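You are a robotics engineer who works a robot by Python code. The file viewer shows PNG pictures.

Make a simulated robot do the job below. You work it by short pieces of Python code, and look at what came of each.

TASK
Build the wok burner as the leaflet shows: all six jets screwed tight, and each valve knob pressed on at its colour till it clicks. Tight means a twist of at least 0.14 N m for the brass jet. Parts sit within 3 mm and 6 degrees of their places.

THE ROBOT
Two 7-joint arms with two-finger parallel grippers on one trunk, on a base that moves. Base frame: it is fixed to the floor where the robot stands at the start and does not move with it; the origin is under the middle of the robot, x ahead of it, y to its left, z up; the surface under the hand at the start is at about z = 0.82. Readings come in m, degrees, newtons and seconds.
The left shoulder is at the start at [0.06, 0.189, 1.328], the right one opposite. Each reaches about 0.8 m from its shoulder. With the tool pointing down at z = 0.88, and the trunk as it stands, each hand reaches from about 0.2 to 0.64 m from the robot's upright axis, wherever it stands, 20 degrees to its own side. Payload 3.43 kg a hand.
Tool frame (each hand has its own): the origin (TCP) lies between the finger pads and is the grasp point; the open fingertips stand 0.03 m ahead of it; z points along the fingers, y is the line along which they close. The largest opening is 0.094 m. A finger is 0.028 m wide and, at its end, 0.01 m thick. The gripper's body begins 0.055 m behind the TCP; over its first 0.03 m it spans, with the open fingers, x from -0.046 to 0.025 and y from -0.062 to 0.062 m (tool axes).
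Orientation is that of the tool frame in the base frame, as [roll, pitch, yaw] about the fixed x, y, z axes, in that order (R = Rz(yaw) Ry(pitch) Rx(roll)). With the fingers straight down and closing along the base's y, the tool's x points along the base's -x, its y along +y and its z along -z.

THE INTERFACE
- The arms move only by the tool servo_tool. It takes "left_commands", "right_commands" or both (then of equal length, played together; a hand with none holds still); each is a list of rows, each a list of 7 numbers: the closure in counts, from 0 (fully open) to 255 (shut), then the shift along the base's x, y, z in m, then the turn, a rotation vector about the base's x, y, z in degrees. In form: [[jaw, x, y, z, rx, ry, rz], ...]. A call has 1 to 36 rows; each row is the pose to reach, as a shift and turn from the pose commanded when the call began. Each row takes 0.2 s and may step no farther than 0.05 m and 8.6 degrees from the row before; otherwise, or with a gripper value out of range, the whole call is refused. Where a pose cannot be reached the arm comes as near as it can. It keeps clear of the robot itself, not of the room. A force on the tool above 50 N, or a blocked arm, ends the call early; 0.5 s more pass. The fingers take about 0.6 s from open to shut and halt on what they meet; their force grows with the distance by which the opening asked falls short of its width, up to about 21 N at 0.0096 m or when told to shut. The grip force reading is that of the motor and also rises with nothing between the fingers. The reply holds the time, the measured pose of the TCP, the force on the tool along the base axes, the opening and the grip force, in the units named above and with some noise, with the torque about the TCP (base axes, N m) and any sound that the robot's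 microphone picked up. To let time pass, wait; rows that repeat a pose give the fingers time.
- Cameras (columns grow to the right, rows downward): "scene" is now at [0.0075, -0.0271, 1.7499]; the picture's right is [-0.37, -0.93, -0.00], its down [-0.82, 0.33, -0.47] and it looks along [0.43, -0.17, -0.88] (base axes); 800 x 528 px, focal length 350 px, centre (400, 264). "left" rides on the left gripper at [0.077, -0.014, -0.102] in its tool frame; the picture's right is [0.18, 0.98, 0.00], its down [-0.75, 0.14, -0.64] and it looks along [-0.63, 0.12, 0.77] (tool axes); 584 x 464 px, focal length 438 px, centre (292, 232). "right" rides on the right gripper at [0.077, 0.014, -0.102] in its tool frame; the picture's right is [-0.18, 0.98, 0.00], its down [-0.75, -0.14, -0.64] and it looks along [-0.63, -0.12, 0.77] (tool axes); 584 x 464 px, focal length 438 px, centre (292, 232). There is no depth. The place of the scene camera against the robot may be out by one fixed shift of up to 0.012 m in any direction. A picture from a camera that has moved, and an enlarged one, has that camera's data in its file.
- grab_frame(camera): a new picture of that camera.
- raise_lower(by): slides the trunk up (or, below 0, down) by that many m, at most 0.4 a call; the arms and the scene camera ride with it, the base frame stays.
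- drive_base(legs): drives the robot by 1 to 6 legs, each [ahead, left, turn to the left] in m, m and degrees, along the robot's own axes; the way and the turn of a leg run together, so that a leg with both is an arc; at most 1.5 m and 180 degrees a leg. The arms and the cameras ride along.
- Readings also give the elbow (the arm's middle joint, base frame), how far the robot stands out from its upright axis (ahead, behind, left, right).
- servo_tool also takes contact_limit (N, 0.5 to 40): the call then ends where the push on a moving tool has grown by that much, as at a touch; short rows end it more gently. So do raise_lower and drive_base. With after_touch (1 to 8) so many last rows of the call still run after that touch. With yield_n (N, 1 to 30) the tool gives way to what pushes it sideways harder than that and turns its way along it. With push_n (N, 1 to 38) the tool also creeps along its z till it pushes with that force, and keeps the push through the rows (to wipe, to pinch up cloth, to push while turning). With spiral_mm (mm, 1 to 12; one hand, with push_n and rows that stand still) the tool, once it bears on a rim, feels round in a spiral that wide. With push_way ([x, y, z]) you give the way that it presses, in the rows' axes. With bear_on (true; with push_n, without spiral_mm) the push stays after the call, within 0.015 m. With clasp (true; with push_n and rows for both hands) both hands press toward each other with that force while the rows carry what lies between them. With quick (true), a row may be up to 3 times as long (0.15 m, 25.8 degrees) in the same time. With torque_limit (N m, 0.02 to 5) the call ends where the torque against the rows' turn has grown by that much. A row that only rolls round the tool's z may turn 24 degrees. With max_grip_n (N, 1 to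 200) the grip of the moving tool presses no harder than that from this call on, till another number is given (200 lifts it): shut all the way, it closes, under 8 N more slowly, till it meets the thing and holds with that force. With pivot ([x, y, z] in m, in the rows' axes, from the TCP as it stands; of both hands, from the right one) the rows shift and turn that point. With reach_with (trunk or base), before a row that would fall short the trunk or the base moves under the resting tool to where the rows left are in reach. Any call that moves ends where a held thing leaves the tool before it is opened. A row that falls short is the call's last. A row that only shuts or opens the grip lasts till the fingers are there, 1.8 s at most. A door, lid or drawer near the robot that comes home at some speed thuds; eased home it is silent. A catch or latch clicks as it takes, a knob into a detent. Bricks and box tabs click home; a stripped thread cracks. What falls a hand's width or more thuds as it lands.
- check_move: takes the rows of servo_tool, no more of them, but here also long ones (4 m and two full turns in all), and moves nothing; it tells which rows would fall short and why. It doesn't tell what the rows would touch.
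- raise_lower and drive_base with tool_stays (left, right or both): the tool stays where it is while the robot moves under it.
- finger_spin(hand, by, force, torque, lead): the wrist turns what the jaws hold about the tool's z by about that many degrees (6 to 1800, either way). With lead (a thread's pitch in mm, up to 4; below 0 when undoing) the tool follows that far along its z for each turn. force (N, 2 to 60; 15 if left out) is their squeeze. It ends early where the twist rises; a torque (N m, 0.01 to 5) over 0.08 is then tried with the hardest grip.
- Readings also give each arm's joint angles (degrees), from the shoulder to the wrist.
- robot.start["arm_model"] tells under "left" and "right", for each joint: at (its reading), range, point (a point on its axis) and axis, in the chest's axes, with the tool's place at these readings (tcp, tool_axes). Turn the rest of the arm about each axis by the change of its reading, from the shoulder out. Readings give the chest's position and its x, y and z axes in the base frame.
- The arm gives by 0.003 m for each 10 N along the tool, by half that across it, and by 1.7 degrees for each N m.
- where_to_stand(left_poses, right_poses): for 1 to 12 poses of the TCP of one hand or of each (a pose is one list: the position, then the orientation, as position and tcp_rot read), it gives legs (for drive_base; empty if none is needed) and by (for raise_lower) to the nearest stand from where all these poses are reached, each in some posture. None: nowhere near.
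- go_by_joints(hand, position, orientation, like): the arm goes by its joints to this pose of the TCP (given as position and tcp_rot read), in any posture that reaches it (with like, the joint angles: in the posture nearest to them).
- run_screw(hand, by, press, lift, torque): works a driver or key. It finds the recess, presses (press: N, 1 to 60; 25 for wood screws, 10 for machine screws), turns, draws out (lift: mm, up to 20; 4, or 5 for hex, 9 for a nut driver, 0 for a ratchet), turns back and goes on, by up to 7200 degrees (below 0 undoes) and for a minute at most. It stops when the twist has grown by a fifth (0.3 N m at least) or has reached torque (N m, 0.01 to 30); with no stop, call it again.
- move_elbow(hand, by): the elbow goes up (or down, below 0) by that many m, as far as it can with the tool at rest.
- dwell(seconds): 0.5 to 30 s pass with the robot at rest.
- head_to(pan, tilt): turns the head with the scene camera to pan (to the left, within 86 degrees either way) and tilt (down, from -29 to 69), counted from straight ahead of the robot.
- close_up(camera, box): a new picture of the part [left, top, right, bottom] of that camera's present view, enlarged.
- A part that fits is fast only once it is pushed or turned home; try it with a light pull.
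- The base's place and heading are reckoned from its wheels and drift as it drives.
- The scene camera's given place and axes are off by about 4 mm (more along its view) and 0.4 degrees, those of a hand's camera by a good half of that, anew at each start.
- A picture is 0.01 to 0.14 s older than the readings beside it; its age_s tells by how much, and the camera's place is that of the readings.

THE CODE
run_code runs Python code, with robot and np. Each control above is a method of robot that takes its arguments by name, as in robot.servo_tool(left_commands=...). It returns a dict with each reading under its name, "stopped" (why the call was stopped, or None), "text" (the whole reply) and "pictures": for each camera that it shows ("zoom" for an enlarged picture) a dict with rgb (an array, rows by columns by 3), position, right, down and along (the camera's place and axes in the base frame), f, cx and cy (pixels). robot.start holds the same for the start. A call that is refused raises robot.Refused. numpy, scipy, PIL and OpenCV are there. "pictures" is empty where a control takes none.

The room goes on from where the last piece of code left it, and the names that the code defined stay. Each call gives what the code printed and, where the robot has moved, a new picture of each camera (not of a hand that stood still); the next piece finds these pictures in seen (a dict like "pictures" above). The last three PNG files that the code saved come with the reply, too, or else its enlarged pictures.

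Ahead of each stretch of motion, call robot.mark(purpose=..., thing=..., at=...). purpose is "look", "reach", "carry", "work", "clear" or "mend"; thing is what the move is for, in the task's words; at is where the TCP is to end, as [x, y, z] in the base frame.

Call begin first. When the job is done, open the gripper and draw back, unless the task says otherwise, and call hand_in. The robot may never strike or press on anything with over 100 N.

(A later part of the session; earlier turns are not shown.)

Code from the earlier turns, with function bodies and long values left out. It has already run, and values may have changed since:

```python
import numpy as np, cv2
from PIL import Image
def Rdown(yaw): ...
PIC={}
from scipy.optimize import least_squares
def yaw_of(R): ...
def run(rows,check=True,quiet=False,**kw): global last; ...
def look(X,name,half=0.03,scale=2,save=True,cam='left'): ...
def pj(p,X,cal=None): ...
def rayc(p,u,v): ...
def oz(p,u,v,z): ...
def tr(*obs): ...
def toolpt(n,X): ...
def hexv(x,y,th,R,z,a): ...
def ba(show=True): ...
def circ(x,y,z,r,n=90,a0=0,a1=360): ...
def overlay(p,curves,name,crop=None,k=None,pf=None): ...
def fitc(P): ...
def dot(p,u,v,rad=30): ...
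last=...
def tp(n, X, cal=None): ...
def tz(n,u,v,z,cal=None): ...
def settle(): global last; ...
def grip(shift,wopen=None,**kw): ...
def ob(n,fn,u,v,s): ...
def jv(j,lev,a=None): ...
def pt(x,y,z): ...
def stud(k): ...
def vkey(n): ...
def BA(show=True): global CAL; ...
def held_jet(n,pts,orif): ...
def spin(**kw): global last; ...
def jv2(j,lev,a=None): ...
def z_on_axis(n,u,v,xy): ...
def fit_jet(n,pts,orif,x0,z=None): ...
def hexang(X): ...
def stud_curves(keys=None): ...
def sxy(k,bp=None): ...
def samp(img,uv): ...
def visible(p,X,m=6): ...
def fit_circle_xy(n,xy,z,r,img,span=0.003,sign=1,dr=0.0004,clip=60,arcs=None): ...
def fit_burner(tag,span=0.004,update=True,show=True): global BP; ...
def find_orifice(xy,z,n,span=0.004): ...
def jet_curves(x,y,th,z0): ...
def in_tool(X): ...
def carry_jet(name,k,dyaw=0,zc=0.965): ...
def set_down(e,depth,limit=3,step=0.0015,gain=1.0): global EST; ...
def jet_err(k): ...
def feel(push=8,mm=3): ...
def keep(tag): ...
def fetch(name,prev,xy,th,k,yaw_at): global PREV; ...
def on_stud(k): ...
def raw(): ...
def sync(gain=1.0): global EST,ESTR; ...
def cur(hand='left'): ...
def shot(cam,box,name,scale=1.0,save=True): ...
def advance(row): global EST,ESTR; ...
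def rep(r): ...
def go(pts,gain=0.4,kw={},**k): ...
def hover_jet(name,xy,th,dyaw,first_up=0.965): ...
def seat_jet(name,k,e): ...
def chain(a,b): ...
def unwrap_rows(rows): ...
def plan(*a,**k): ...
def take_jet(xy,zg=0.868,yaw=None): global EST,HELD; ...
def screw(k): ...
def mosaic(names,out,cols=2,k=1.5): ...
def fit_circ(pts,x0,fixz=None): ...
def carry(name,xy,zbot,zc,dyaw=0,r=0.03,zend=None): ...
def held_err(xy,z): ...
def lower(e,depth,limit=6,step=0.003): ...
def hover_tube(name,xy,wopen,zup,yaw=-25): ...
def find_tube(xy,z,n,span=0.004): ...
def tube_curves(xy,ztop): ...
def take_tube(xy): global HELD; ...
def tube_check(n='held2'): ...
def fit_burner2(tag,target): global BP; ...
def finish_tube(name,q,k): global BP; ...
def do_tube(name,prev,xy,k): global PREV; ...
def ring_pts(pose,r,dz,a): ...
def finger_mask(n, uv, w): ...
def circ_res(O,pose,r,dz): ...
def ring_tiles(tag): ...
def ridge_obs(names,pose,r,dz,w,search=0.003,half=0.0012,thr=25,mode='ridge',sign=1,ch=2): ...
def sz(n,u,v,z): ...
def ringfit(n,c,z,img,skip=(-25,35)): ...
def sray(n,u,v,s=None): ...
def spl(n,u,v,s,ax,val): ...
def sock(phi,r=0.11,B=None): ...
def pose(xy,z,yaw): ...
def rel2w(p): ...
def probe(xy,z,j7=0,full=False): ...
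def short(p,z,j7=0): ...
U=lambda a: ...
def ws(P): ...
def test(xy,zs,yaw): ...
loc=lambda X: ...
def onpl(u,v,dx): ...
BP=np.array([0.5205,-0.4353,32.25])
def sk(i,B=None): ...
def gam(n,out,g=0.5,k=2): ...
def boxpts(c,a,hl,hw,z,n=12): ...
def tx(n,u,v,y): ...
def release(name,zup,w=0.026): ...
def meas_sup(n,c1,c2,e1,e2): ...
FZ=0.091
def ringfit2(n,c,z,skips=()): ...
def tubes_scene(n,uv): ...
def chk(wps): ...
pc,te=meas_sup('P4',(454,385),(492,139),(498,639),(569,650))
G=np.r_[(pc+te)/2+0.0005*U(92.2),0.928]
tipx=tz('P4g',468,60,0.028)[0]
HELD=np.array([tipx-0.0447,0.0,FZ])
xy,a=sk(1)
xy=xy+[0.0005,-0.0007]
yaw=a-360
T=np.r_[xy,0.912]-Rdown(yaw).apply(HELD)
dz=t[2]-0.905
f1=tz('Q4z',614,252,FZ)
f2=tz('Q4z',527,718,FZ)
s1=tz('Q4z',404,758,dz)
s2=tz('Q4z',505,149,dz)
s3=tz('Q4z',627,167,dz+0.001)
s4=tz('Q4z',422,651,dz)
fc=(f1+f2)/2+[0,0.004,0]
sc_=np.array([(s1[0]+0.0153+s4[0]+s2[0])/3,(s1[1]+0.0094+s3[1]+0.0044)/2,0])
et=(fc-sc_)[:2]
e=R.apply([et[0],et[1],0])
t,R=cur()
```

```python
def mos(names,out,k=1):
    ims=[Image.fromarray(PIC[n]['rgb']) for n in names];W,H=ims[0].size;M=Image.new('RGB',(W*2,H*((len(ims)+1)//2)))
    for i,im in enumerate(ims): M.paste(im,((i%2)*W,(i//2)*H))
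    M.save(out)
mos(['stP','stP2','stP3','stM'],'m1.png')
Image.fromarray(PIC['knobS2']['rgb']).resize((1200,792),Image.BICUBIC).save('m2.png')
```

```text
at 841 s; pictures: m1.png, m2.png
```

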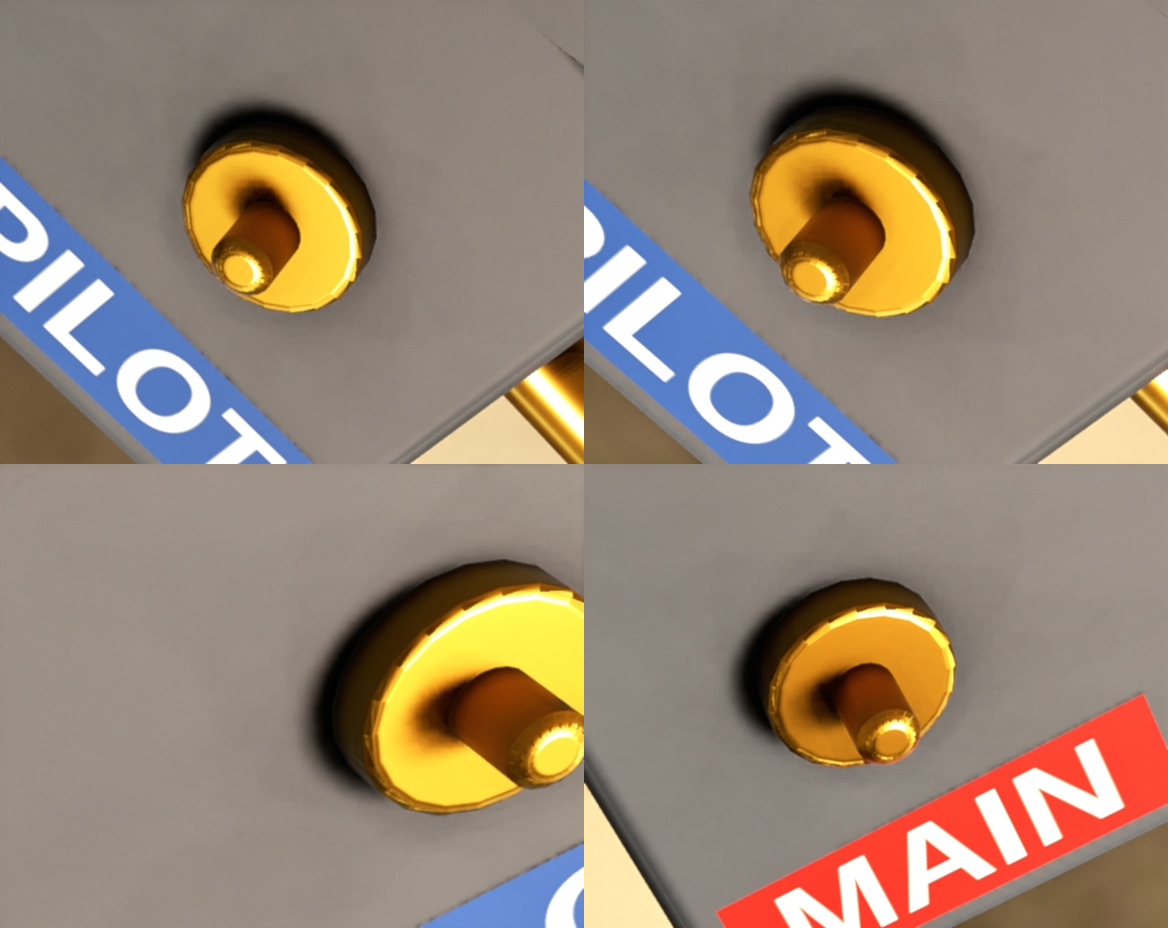

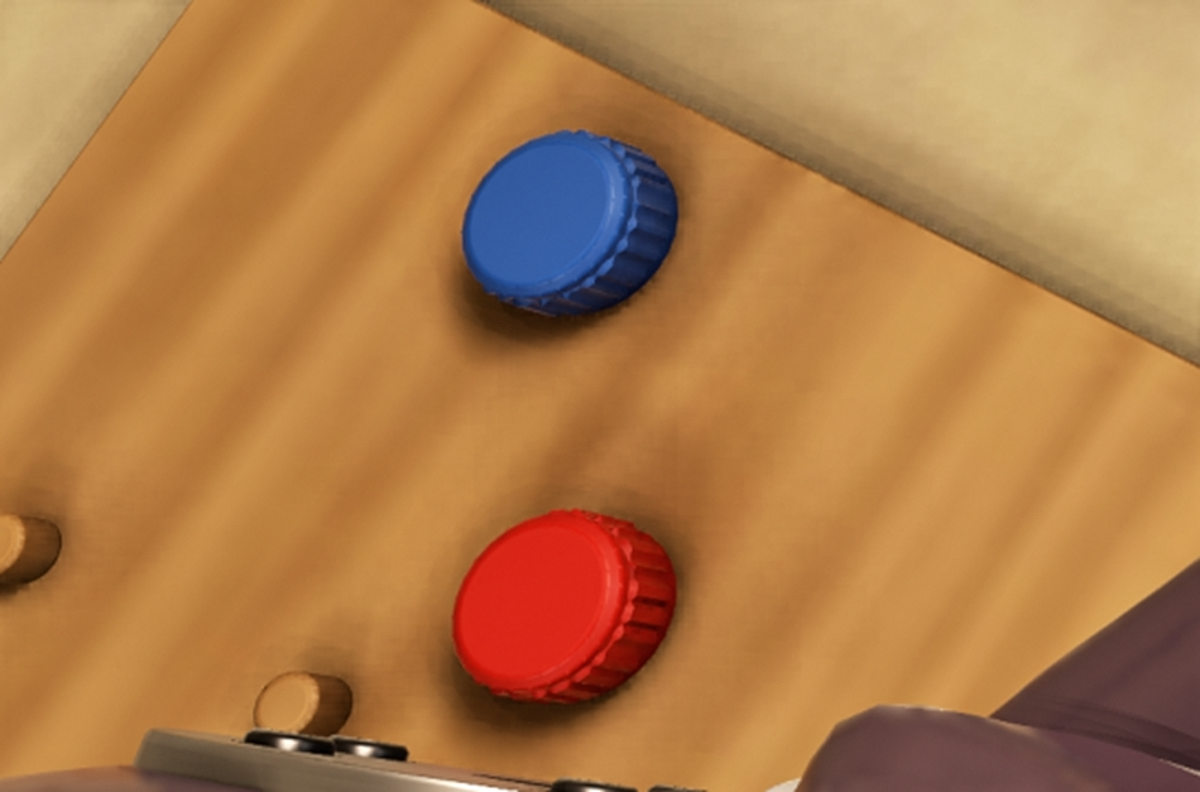

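```python
X,res=tr(('stP',2*239,2*269),('stP2',2*(813-584),2*278),('stP3',2*554,2*(750-464)));print('PILOT top',X,res)
for z in (0.895,0.897,0.899,0.901):
    print(z,'P',[oz(*o,z)[:2].round(4).tolist() for o in (('stP',478,538),('stP2',458,556),('stP3',1108,572))],'M',[oz(*o,z)[:2].round(4).tolist() for o in (('stM',2*(892-584),2*(742-464)),('stM2',522,507))])
for z in (0.884,0.886,0.888):
    print(z,'collar M',oz('stM2',460,388,z).round(4),'P',oz('stP',2*271,2*227,z).round(4))
print('label M',[oz('stM2',u,v,0.881).round(4) for u,v in ((158,799),(1005,391),(1086,579))])
tb=tubes_scene('Q3s3',[(626,327),(830,307),(935,458),(831,641),(617,665),(518,501)]);cS=tb.mean(0);off=np.r_[BP[:2]-cS[:2],0];print(off)
for z in (0.848,0.850,0.852): print(z,'red',sz('knobS2',535,603,z)+off,'blue',sz('knobS2',544,215,z)+off)
```

```text
PILOT top [ 0.3597 -0.4765  0.8945] [[5.0, 4.6], [-4.0, -6.5], [1.2, 2.5]]
0.895 P [[0.36, -0.4761], [0.36, -0.4767], [0.3602, -0.4763]] M [[0.3568, -0.4085], [0.3576, -0.4089]]
0.897 P [[0.3612, -0.4759], [0.3614, -0.4765], [0.3616, -0.4756]] M [[0.3582, -0.4084], [0.3592, -0.4088]]
0.899 P [[0.3623, -0.4757], [0.3628, -0.4762], [0.3629, -0.4749]] M [[0.3596, -0.4083], [0.3608, -0.4087]]
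0.901 P [[0.3635, -0.4754], [0.3642, -0.476], [0.3643, -0.4742]] M [[0.361, -0.4082], [0.3625, -0.4086]]
0.884 collar M [ 0.3571 -0.4089  0.884 ] P [ 0.3597 -0.4761  0.884 ]
0.886 collar M [ 0.3587 -0.4089  0.886 ] P [ 0.3608 -0.4758  0.886 ]
0.888 collar M [ 0.3602 -0.4088  0.888 ] P [ 0.3619 -0.4756  0.888 ]
label M [array([ 0.3379, -0.3867,  0.881 ]), array([ 0.3401, -0.4324,  0.881 ]), array([ 0.3261, -0.433 ,  0.881 ])]
[-0.0089 -0.0052  0.    ]
0.848 red [ 0.6523 -0.1421  0.848 ] blue [ 0.6949 -0.1948  0.848 ]
0.85 red [ 0.6512 -0.1424  0.85  ] blue [ 0.6938 -0.195   0.85  ]
0.852 red [ 0.6502 -0.1427  0.852 ] blue [ 0.6926 -0.1952  0.852 ]
at 841 s; pictures: none, as the robot has not moved
```

```python
STEM={'red':np.array([0.358,-0.4087]),'blue':np.array([0.3607,-0.4762])};KN={'red':np.array([0.650,-0.1425]),'blue':np.array([0.692,-0.195])}
release('pan support',1.025)
t,R=cur();G=np.r_[KN['red'],0.864]
robot.mark(purpose='reach',thing='red valve knob',at=G.tolist())
go([(t[0],t[1],1.028),(0.55,-0.24,1.01),(G[0],G[1],0.95),(G[0],G[1],0.90)],dyaw=(-120-yaw_of(R))%360,w=0.046,r=0.02,rot_span=(0.18,0.85),jaw_span=(0.25,0.8))
look([*KN['red'],0.845],'K1',0.03);shot('scene',[235,255,385,380],'Q4s3',2)
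```

```text
t 847.9 tcp [ 0.6493 -0.1435  0.8995] rd [0.6494, -0.142, 0.9] yaw -119.9 tilt(-0.24,0.07) F [0.06, -0.13, 0.08] T [0.03, 0.02, -0.02] w 0.0457 g 0.1 J7 -130.8 stopped: None {}
  est-target [-0.3 -0.1 -0.1]
at 848 s; pictures: scene, left, K1.png, Q4s3.png
```

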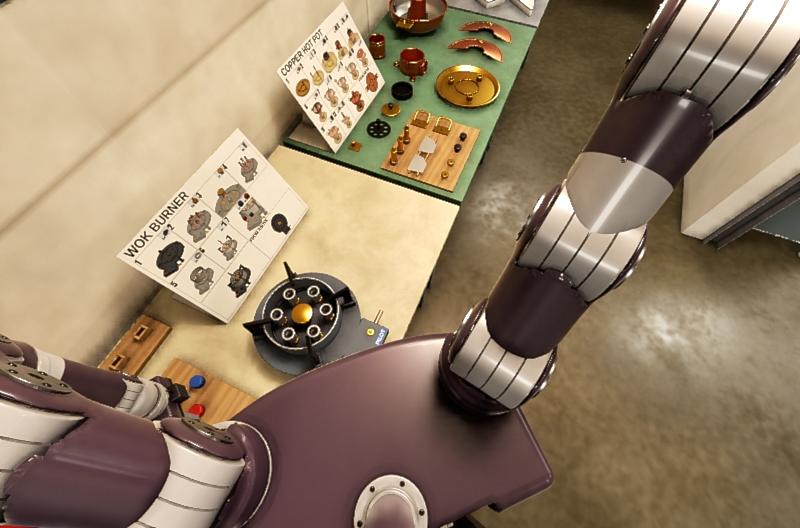

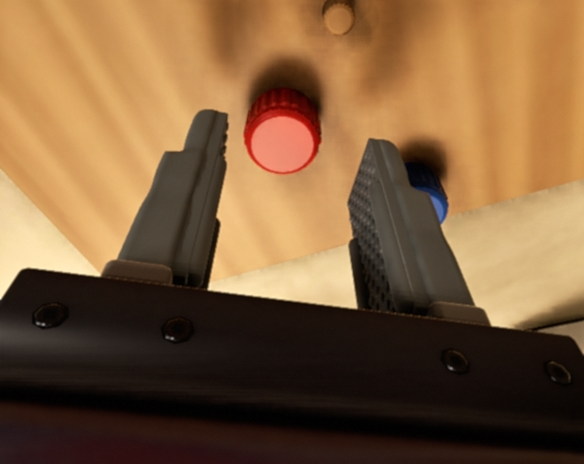

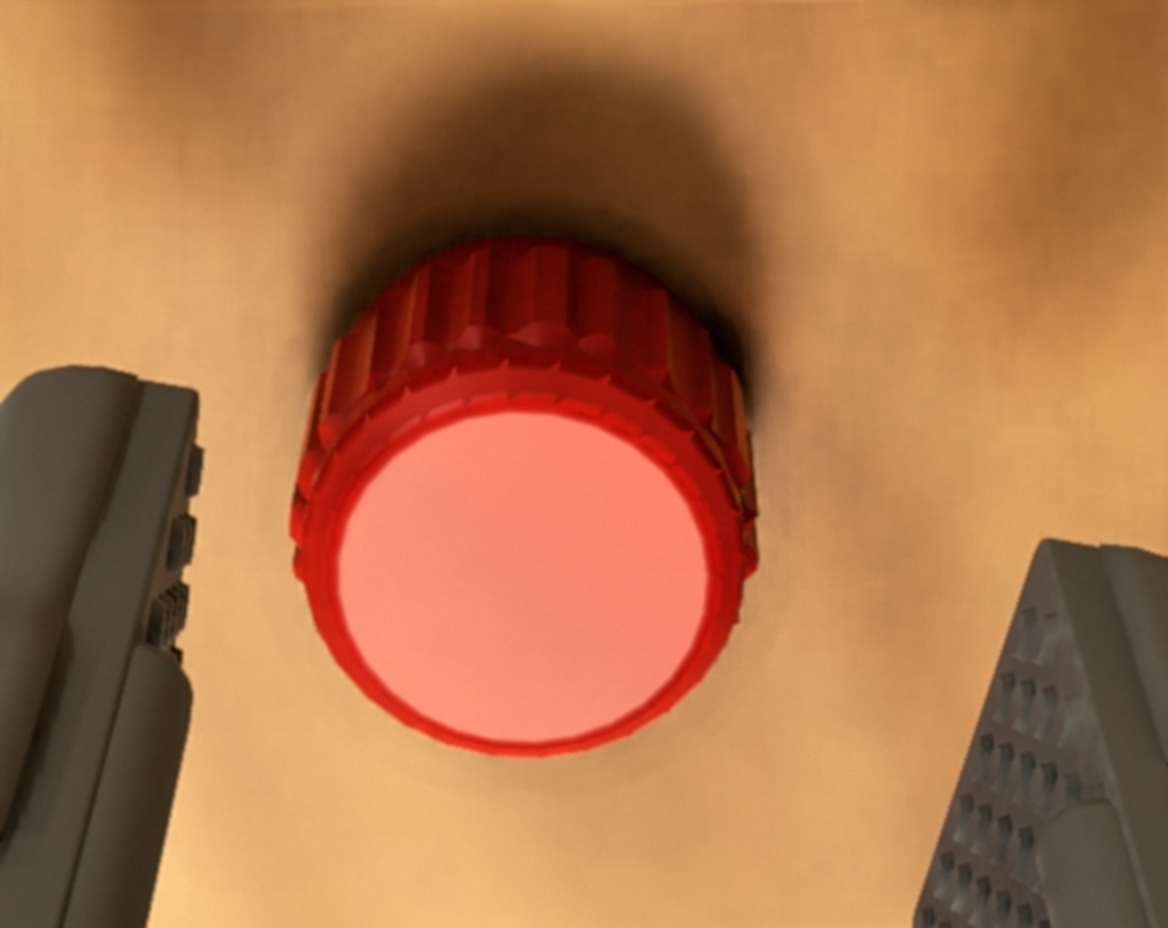

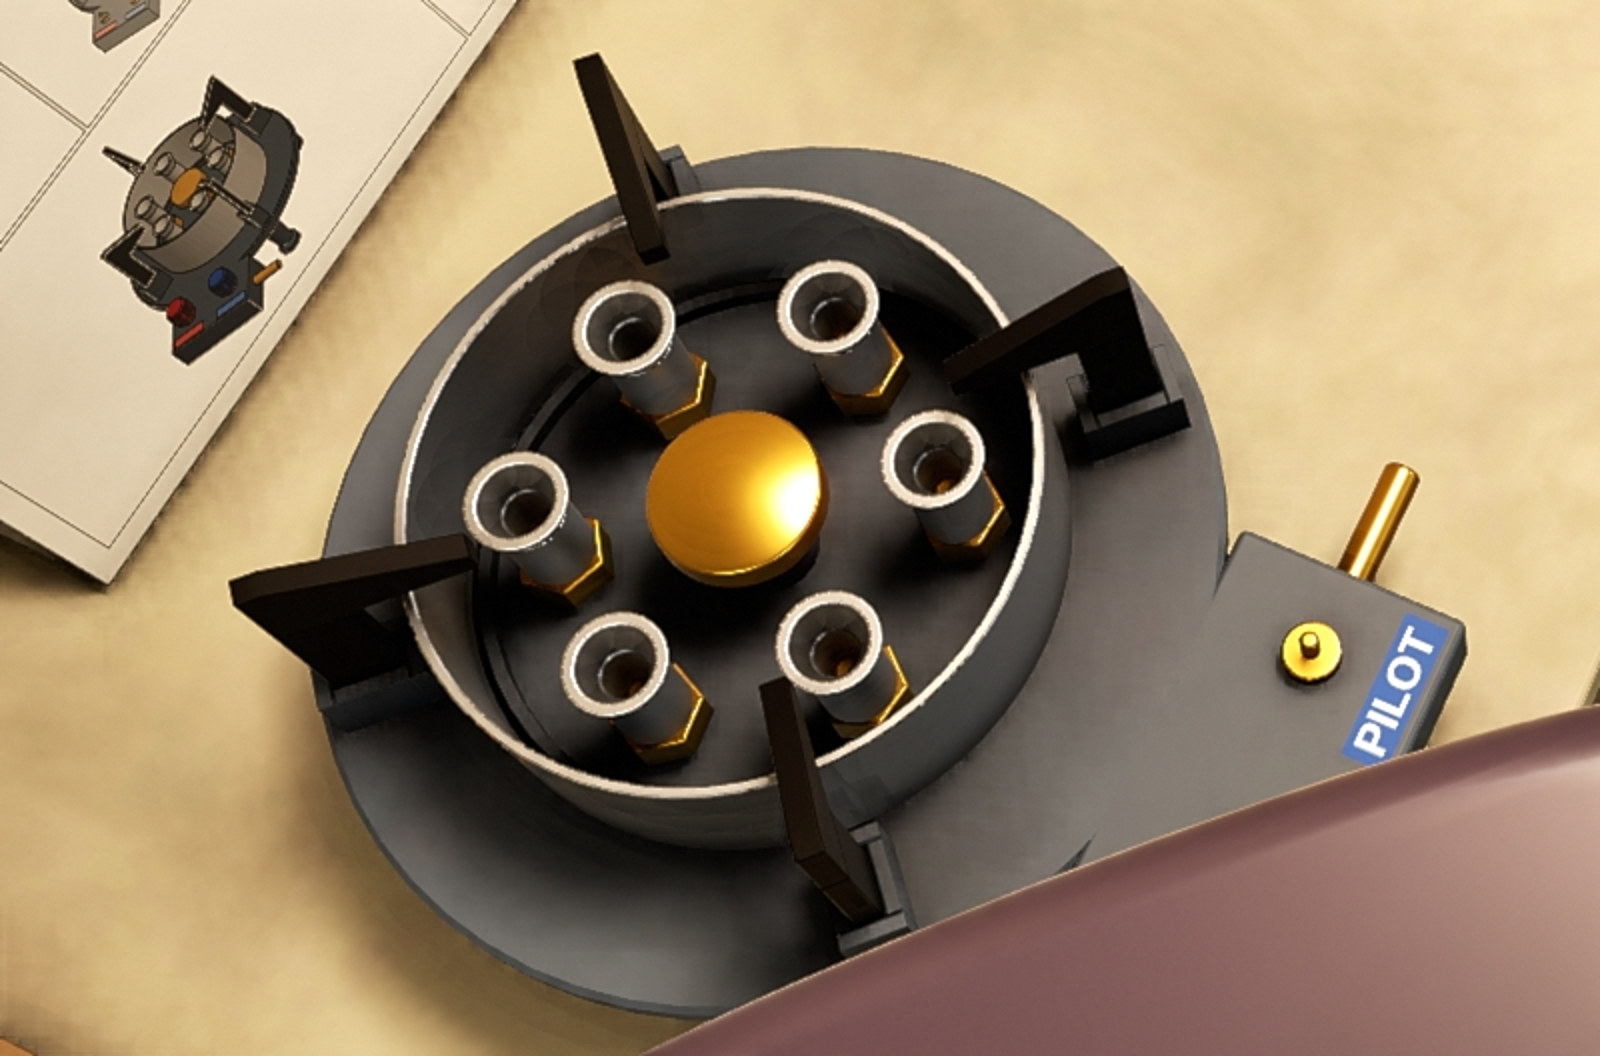

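```python
import cv2
def top_contour(n,mask):
    cs,_=cv2.findContours(mask.astype('uint8'),cv2.RETR_EXTERNAL,cv2.CHAIN_APPROX_NONE);c=max(cs,key=cv2.contourArea)[:,0,:].astype(float);return (c+0.5)*2
def cfit(P):
    P=np.array(P)[:,:2];s=least_squares(lambda q:(np.hypot(*(P-q[:2]).T)-q[2])*1e3,[*P.mean(0),0.012],loss='soft_l1',f_scale=0.2);return s.x,np.std(s.fun)
f=PIC['K1']['rgb'].astype(float);C=top_contour('K1',(f[...,0]>230)&(f[...,1]>90)&(f[...,1]<165)&(f[...,2]>70)&(f[...,1]-f[...,2]<45))
bot=[(325,372),(340,338),(378,305),(420,265),(470,242),(530,235),(590,250),(640,272),(700,320),(738,368)]
print('bottom',cfit([oz('K1',u,v,0.832) for u,v in bot]))
for z in (0.848,0.850,0.852,0.854): print(z,cfit([oz('K1',u,v,z) for u,v in C[::8]]))
print('width',np.linalg.norm(oz('K1',291,525,0.847)-oz('K1',759,525,0.847)))
```

```text
bottom (array([ 0.6447, -0.1453,  0.0154]), np.float64(0.2568679575291968))
0.848 (array([ 0.6439, -0.1468,  0.0122]), np.float64(0.048610537525974586))
0.85 (array([ 0.6443, -0.1458,  0.012 ]), np.float64(0.04798661766366153))
0.852 (array([ 0.6447, -0.1447,  0.0119]), np.float64(0.04736269825094185))
0.854 (array([ 0.6452, -0.1437,  0.0117]), np.float64(0.04673877927374495))
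width 0.03085042070060004
at 848 s; pictures: none, as the robot has not moved
```

```python
G=np.array([0.6445,-0.1453,0.8635])
robot.mark(purpose='reach',thing='red valve knob',at=G.tolist())
go([(G[0],G[1],0.885),G],dyaw=0,r=0.008)
grip([0,0,0]);settle();sync(0.4);rep(last)
shot('left',[215,90,385,250],'K1g',2)
```

```text
t 849.3 tcp [ 0.6432 -0.1468  0.8639] rd [0.6449, -0.1445, 0.8629] yaw -119.9 tilt(0.25,0.02) F [0.17, 0.29, 0.32] T [0.01, -0.02, 0.04] w 0.0457 g 0.0 J7 -125.3 stopped: None {}
  est-target [-0.2 -0.1 -0. ]
t 849.8 tcp [ 0.643  -0.1471  0.8641] rd [0.6446, -0.1447, 0.8641] yaw -119.9 tilt(0.21,0.04) F [-0.15, -0.21, 0.12] T [-0.01, -0.01, 0.0] w 0.0277 g 20.4 J7 -125.4 stopped: None {}
t 850.3 tcp [ 0.643  -0.1471  0.8641] rd [0.6446, -0.1447, 0.8641] yaw -119.9 tilt(0.21,0.04) F [0.08, -0.03, -0.19] T [-0.03, 0.0, 0.0] w 0.0277 g 20.9 J7 -125.4 stopped: None {}
at 850 s; pictures: scene, left, K1g.png
```

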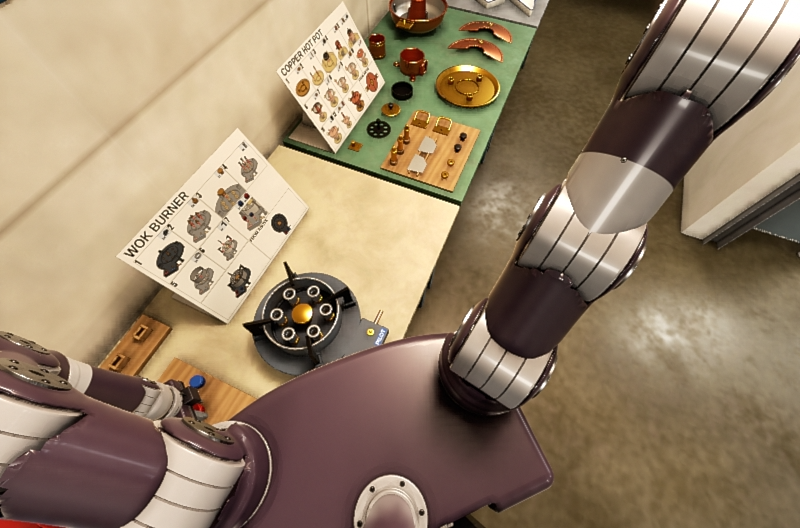

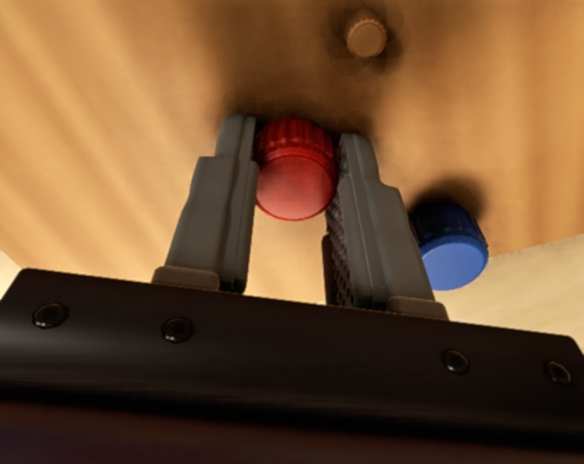

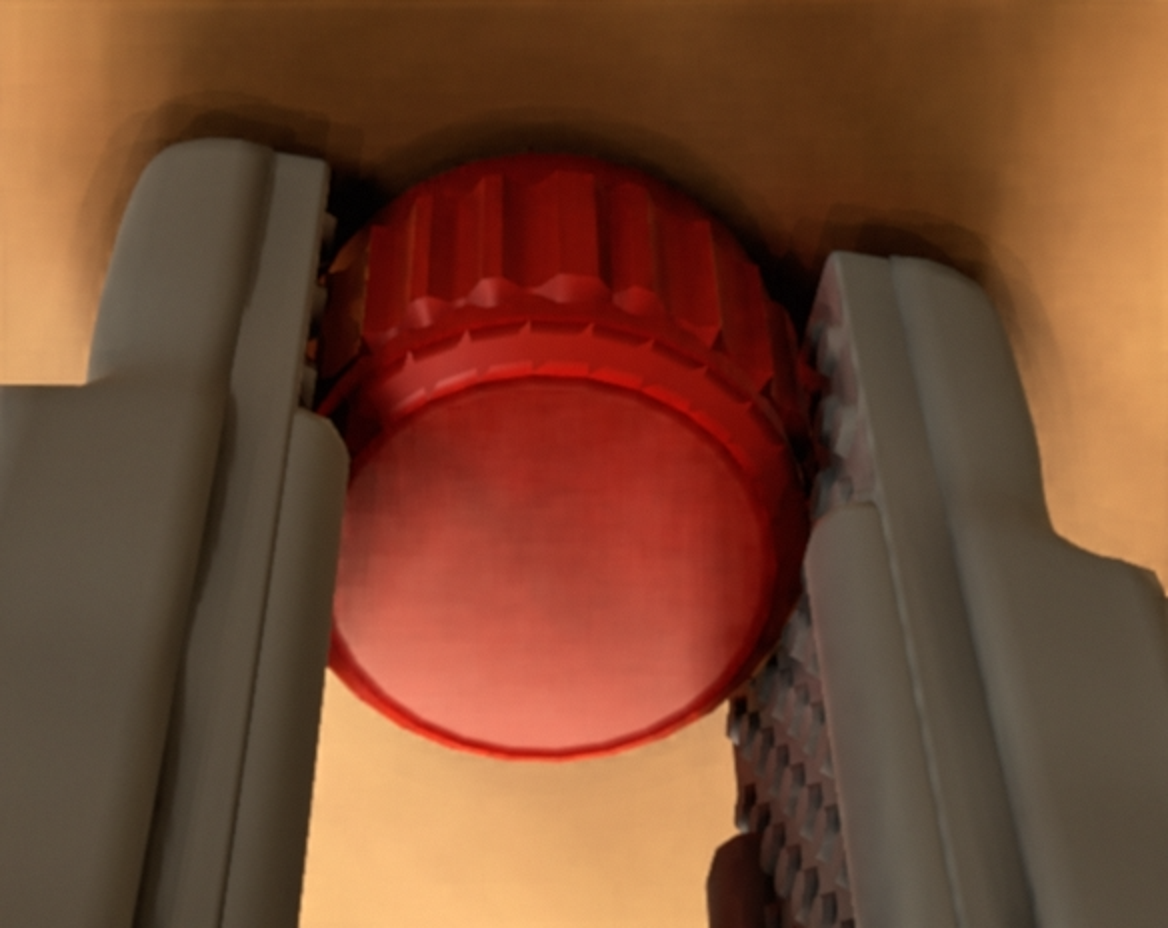

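```python
ed=[(540,378),(440,402),(360,465),(335,600),(380,688),(460,735),(550,748),(660,728),(735,670),(772,560),(745,480),(660,408)]
bt=[(340,255),(400,200),(470,164),(550,153),(630,166),(700,205),(760,265)]
for z in (0.012,0.013,0.014): print(z,cfit([tz('K1g',u,v,z) for u,v in ed]))
print('bottom',cfit([tz('K1g',u,v,0.032) for u,v in bt]))
q,_=cfit([tz('K1g',u,v,0.013) for u,v in ed]);HELD=np.array([q[0],q[1],0.032])
shot('left',[0,0,584,464],'K1f',2,save=False);print('blue',oz('K1f',2*453,2*262,0.851))
yaw=-177.7;T=np.r_[STEM['red'],0.934]-Rdown(yaw).apply(HELD)
robot.mark(purpose='carry',thing='red valve knob',at=[T[0],T[1],0.917])
t,R=cur()
go([(t[0],t[1],0.90),(0.53,-0.28,1.028),(0.405,-0.388,1.028),(T[0],T[1],0.99),T],dyaw=yaw-yaw_of(R),r=0.02,rot_span=(0.1,0.7))
shot('left',[205,0,395,240],'K1h',2)
```

```text
0.012 (array([0.0007, 0.0004, 0.0123]), np.float64(0.13777197504061842))
0.013 (array([-0.    ,  0.0006,  0.0124]), np.float64(0.13897269108109236))
0.014 (array([-0.0007,  0.0007,  0.0125]), np.float64(0.14017367943917944))
bottom (array([0.0013, 0.0002, 0.0147]), np.float64(0.08198276762228482))
blue [ 0.6895 -0.1956  0.851 ]
t 854.7 tcp [ 0.3563 -0.4094  0.9664] rd [0.3582, -0.408, 0.9665] yaw -177.5 tilt(-0.17,-0.04) F [-0.56, 0.08, -0.17] T [0.0, 0.0, -0.02] w 0.0277 g 21.3 J7 -104.3 stopped: None {}
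  est-target [-0.3 -0.2  0.2]
at 855 s; pictures: scene, left, K1h.png
```

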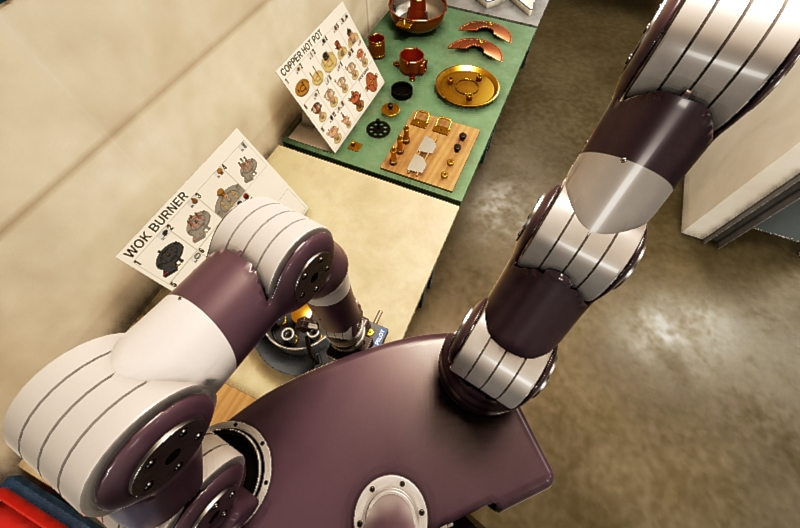

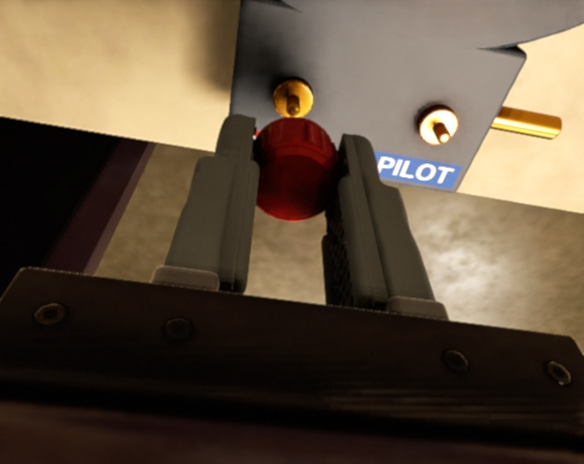

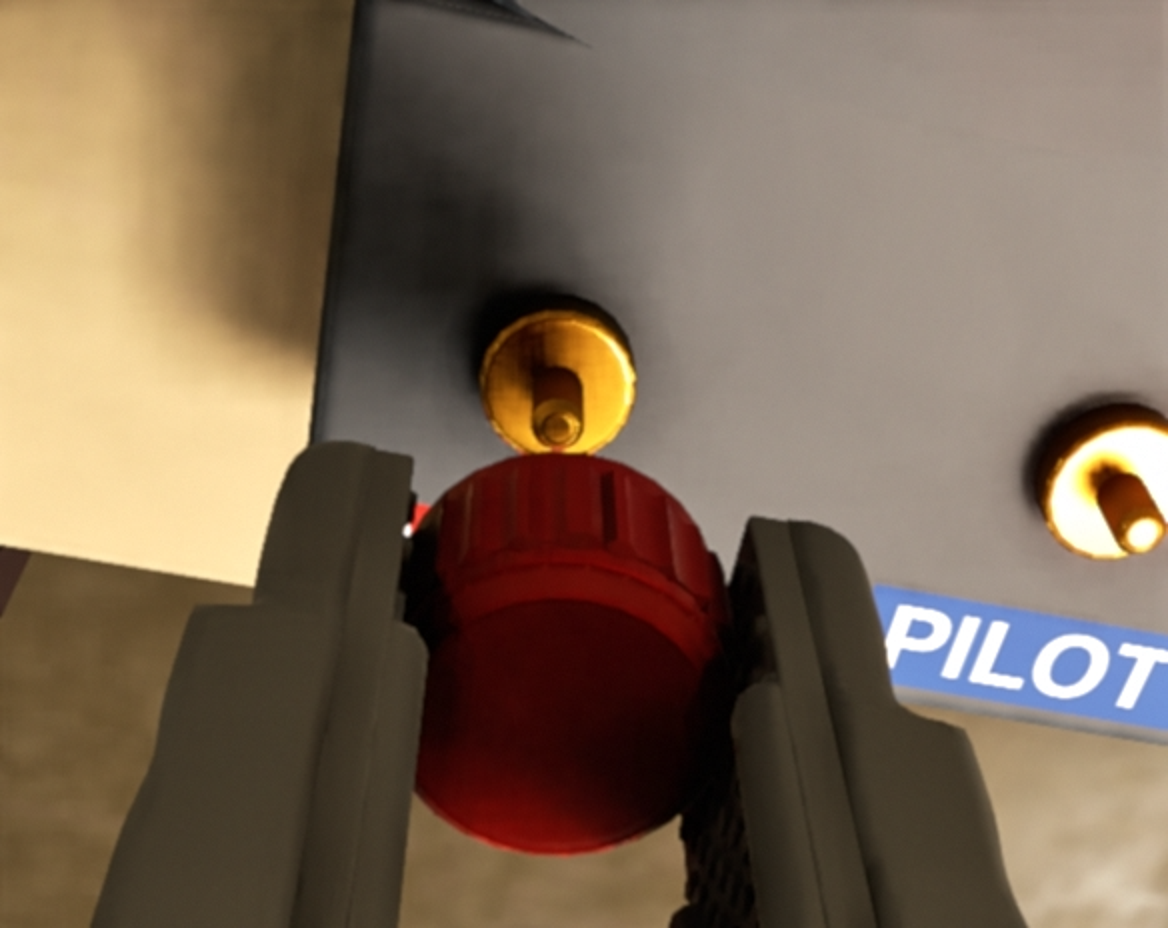

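```python
shot('left',[258,65,328,135],'K1z',2);shot('left',[403,90,473,160],'K1p',2)
t,R=cur();print(t)
X,res=tr(('K1h',558,429),('stM',2*(892-584),2*(742-464)),('stM2',522,507));print('MAIN top',X,res)
X,res=tr(('K1h',1144,533),('stP',478,538),('stP2',458,556),('stP3',1108,572));print('PILOT top',X,res)
tb=tubes_scene('Q4s3',[(624,327),(828,307),(933,458),(829,641),(615,665),(516,501)]);cS=tb.mean(0);off=np.r_[BP[:2]-cS[:2],0]
for z in (0.894,0.896,0.898): print(z,'scene P',(sz('Q4s3',1310,640,z)+off).round(4),'hand P',oz('K1h',1144,533,z).round(4),'M tool',(in_tool(oz('K1h',558,429,z))*1e3).round(2))
```

```text
[ 0.3577 -0.4084  0.9662]
MAIN top [ 0.3579 -0.4086  0.8959] [[-0.4, 1.0], [0.8, -9.8], [-1.4, 7.4]]
PILOT top [ 0.3609 -0.4762  0.8962] [[-1.3, 1.4], [5.9, 0.8], [-5.8, -8.3], [9.7, -2.1]]
0.894 scene P [ 0.3601 -0.4747  0.894 ] hand P [ 0.3602 -0.4773  0.894 ] M tool [-0.42  0.47 72.19]
0.896 scene P [ 0.3597 -0.4742  0.896 ] hand P [ 0.361  -0.4763  0.896 ] M tool [ 0.48  0.29 70.19]
0.898 scene P [ 0.3592 -0.4737  0.898 ] hand P [ 0.3619 -0.4754  0.898 ] M tool [ 1.38  0.12 68.19]
at 855 s; pictures: K1z.png, K1p.png
```

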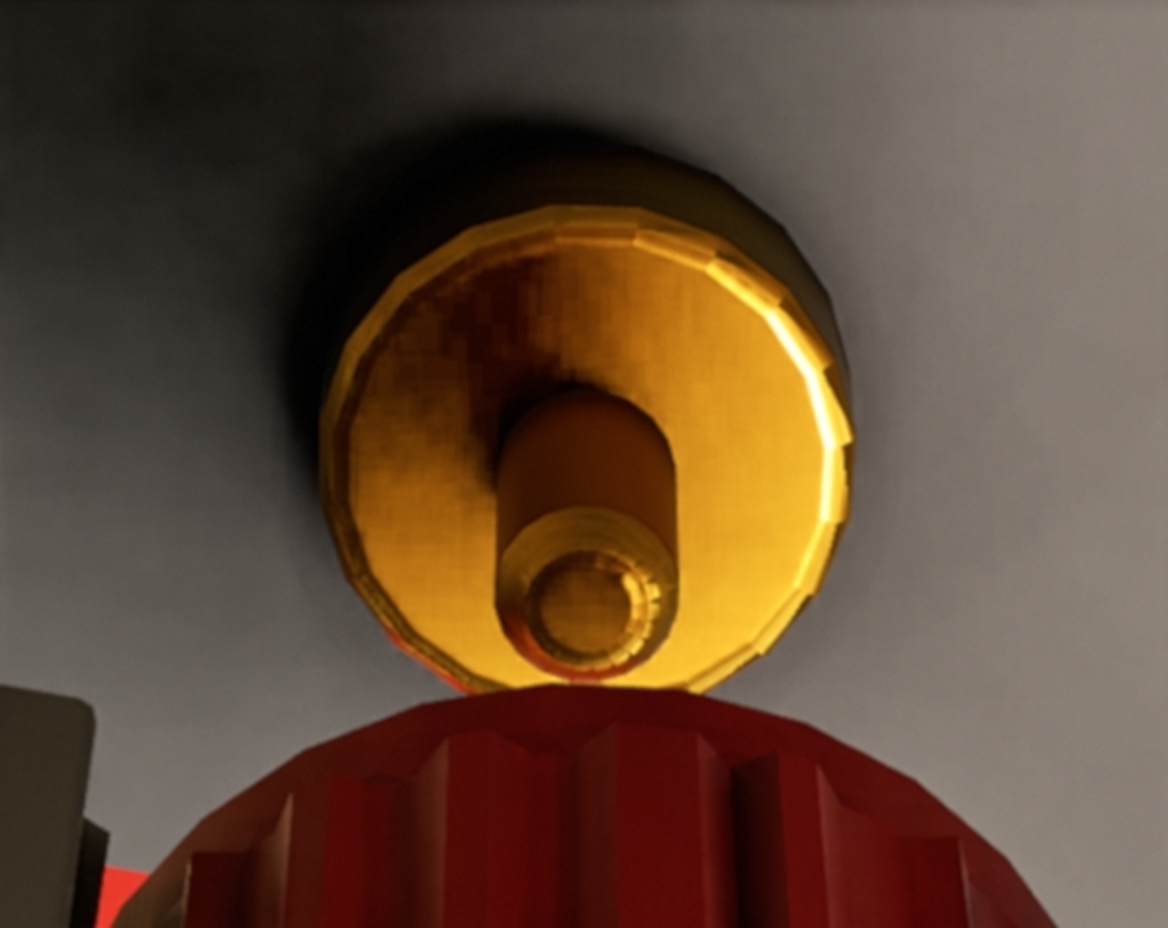

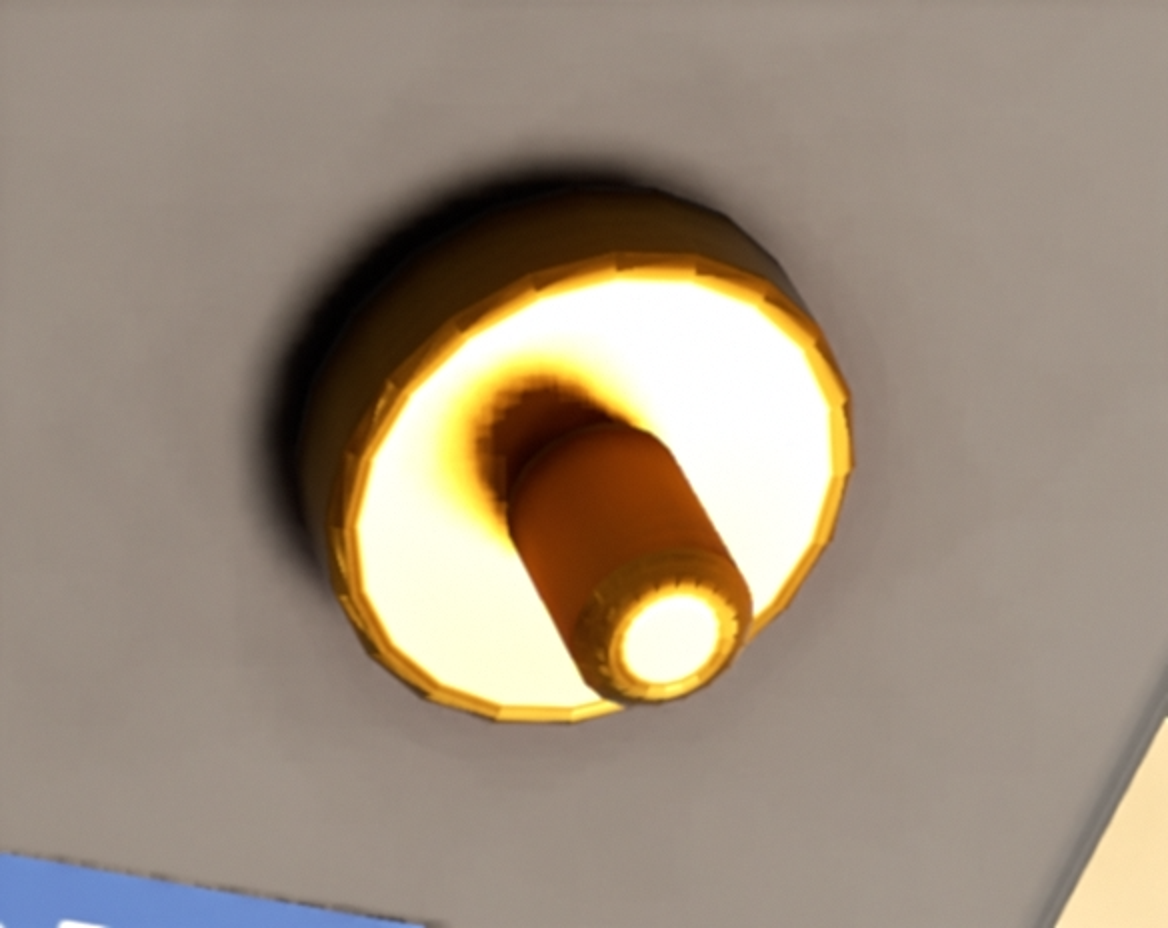

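```python
t,R=cur();e=R.apply([0.0003,0,0]);e[2]=t[2]-0.032-0.885
robot.mark(purpose='carry',thing='red valve knob',at=(t-e).tolist())
r=lower(e,0.002,limit=5,step=0.004);print(r['text'][:200]);print(r['stopped'])
t,R=cur();print('knob bottom z',t[2]-0.032,t+R.apply([0.0008,0.0003,0.032]))
shot('left',[215,70,385,250],'K1t',2)
```

```text
touch {}
t 858.1 tcp [ 0.3561 -0.4071  0.927 ] rd [0.3561, -0.4076, 0.9285] yaw -177.8 tilt(-0.07,-0.09) F [0.02, -0.27, 0.45] T [0.01, 0.05, 0.02] w 0.0277 g 21.0 J7 -103.7 stopped: None {}
time_s: 857.6
left_position: [0.3561, -0.4076, 0.9285]
left_tcp_rot: [-179.9, 0.1, 2.3]
left_ft_force: [-0.6, -0.4, 0.7]
left_wrist_torque: [0.0, 0.03, -0.02]
left_grip_width: 0.0277
left_gripper_forc
stopped in row 12 (left hand): the force on the tool changed by as much as was asked; the commanded pose now lies on the row's line, as far along as the tool got
knob bottom z 0.8957585650574311 [ 0.3569 -0.4077  0.8958]
at 858 s; pictures: scene, left, K1t.png
```

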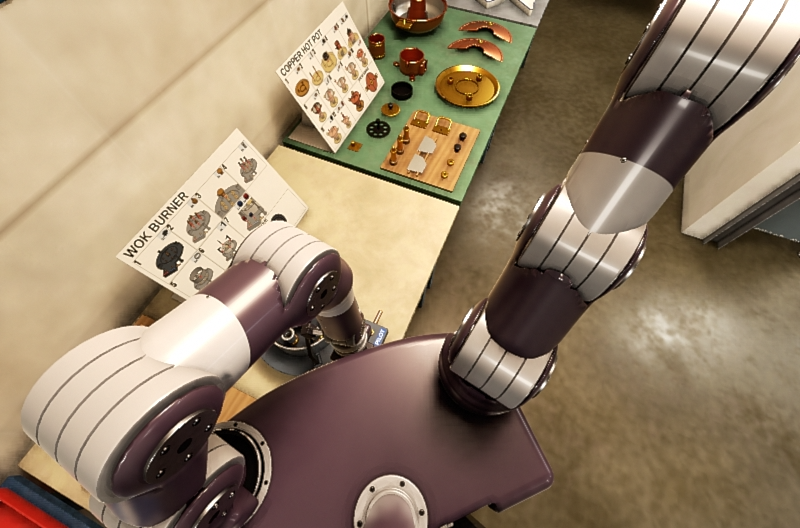

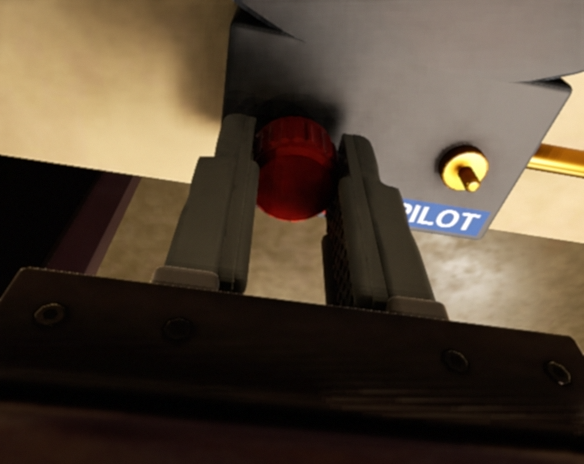

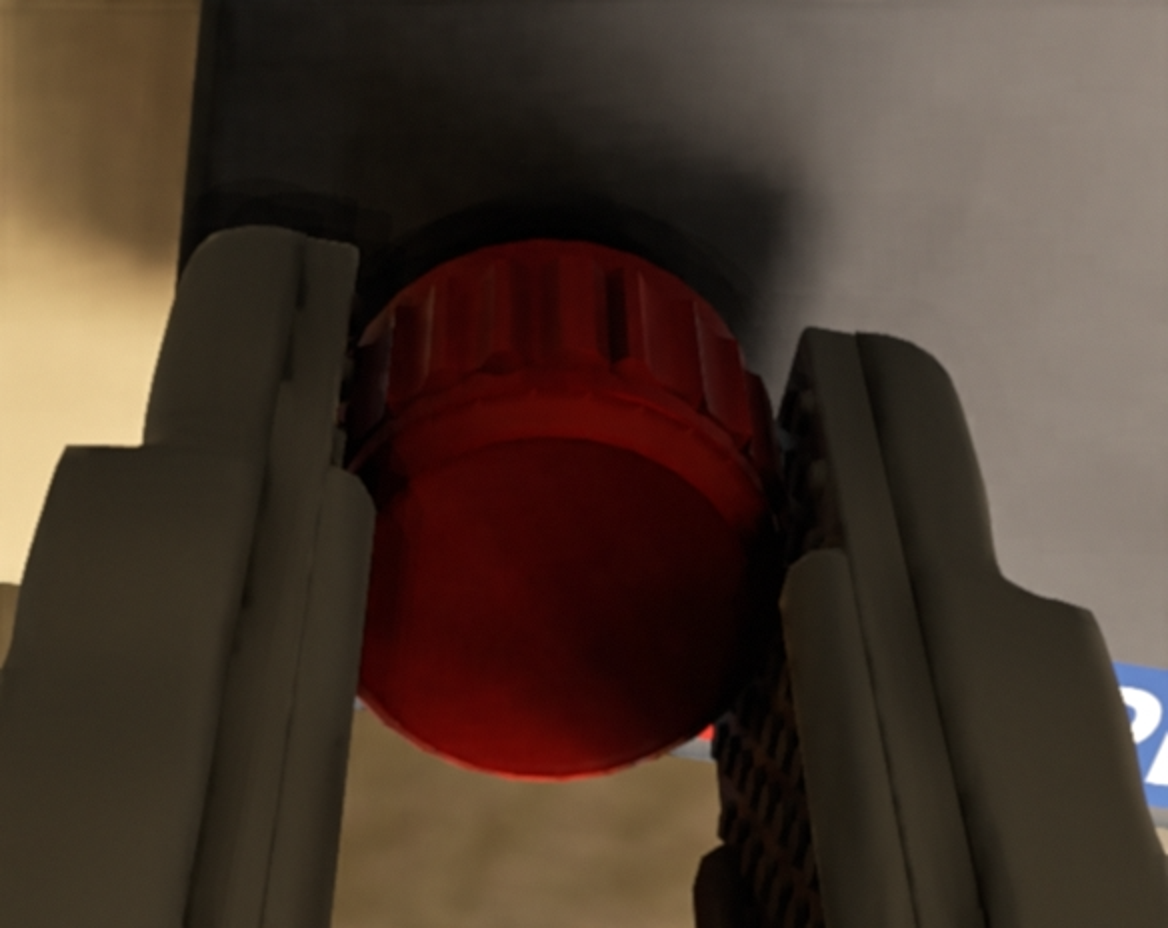

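```python
shot('left',[430,133,500,203],'K1p2',2)
dM=oz('K1z',584,612,0.896)-oz('K1p',671,638,0.896);print(dM)
```

```text
[-0.0029  0.0677  0.    ]
at 858 s; pictures: K1p2.png
```

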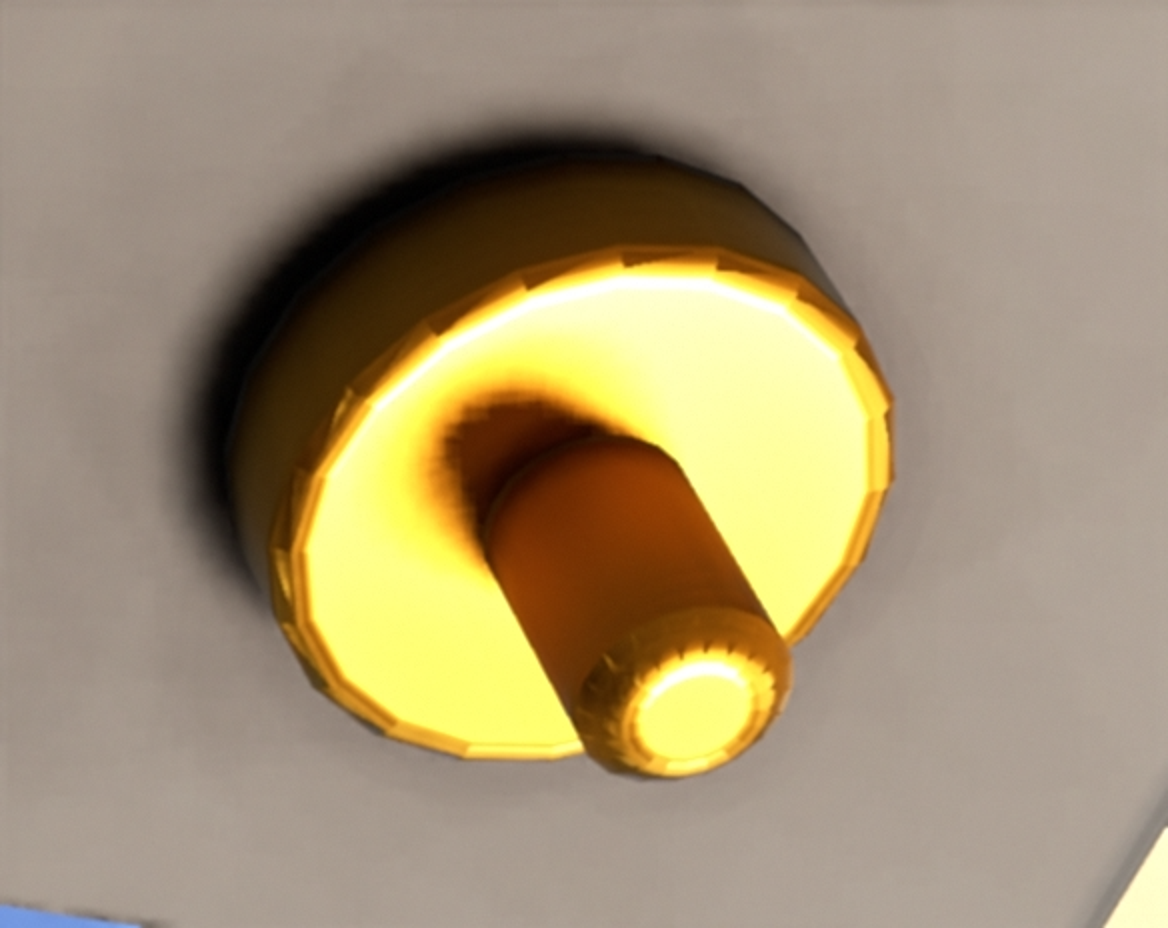

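```python
t,R=cur()
for dz in (-0.001,0,0.001):
    Pm=oz('K1p2',696,716,0.896+dz)+dM;print(dz,Pm,in_tool(Pm)*1e3)
print(t,yaw_of(R))
```

```text
-0.001 [ 0.356  -0.4087  0.895 ] [-0.0935  1.3071 32.7607]
0 [ 0.3566 -0.4081  0.896 ] [ 0.482   0.6929 31.759 ]
0.001 [ 0.3571 -0.4074  0.897 ] [ 1.0575  0.0786 30.7574]
[ 0.3561 -0.4074  0.9278] -177.7909189705336
at 858 s; pictures: none, as the robot has not moved
```

```python
t,R=cur()
robot.mark(purpose='work',thing='red valve knob',at=[t[0],t[1],0.917])
r=run([[255,0,0,0,0,0,0]]*2,check=False,quiet=True,push_n=20,spiral_mm=2)
print('\n'.join(l for l in r['text'].split('\n') if not l.startswith(('right_','chest','stands','trunk','robot x','head'))))
settle();sync();rep(last);print('knob bottom z',cur()[0][2]-0.032)
shot('left',[215,70,385,250],'K1u',2)
```

```text
time_s: 860.9
left_position: [0.3556, -0.4079, 0.9166]
left_tcp_rot: [-179.6, 0.1, 2.1]
left_ft_force: [-0.7, 2.1, 2.7]
left_mean force: [-1.14, -0.05, 7.77]
left_wrist_torque: [-0.01, 0.0, 0.0]
left_grip_width: 0.0277
left_gripper_force: 21.2
left_joint angles: [-52.0, 27.2, 71.0, 81.4, 20.6, 0.6, -103.4]
left_elbow: [0.3621, -0.3705, 1.393]
left joints allow a turn about the tool's z of: [250.0, -360.0]
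the left tool went since the first touch: [-0.001, -0.0005, -0.0106]
heard: snap
stopped in row 2 (left hand): it sank and bears again, or is held from two sides; the commanded pose is now the measured one
t 861.4 tcp [ 0.3547 -0.4088  0.9164] rd [0.3556, -0.408, 0.9166] yaw -178.0 tilt(-0.25,0.33) F [-2.14, 1.52, 1.29] T [-0.05, 0.01, -0.03] w 0.0277 g 20.7 J7 -103.4 stopped: None {}
knob bottom z 0.8845154607142913
at 861 s; pictures: scene, left, K1u.png
```

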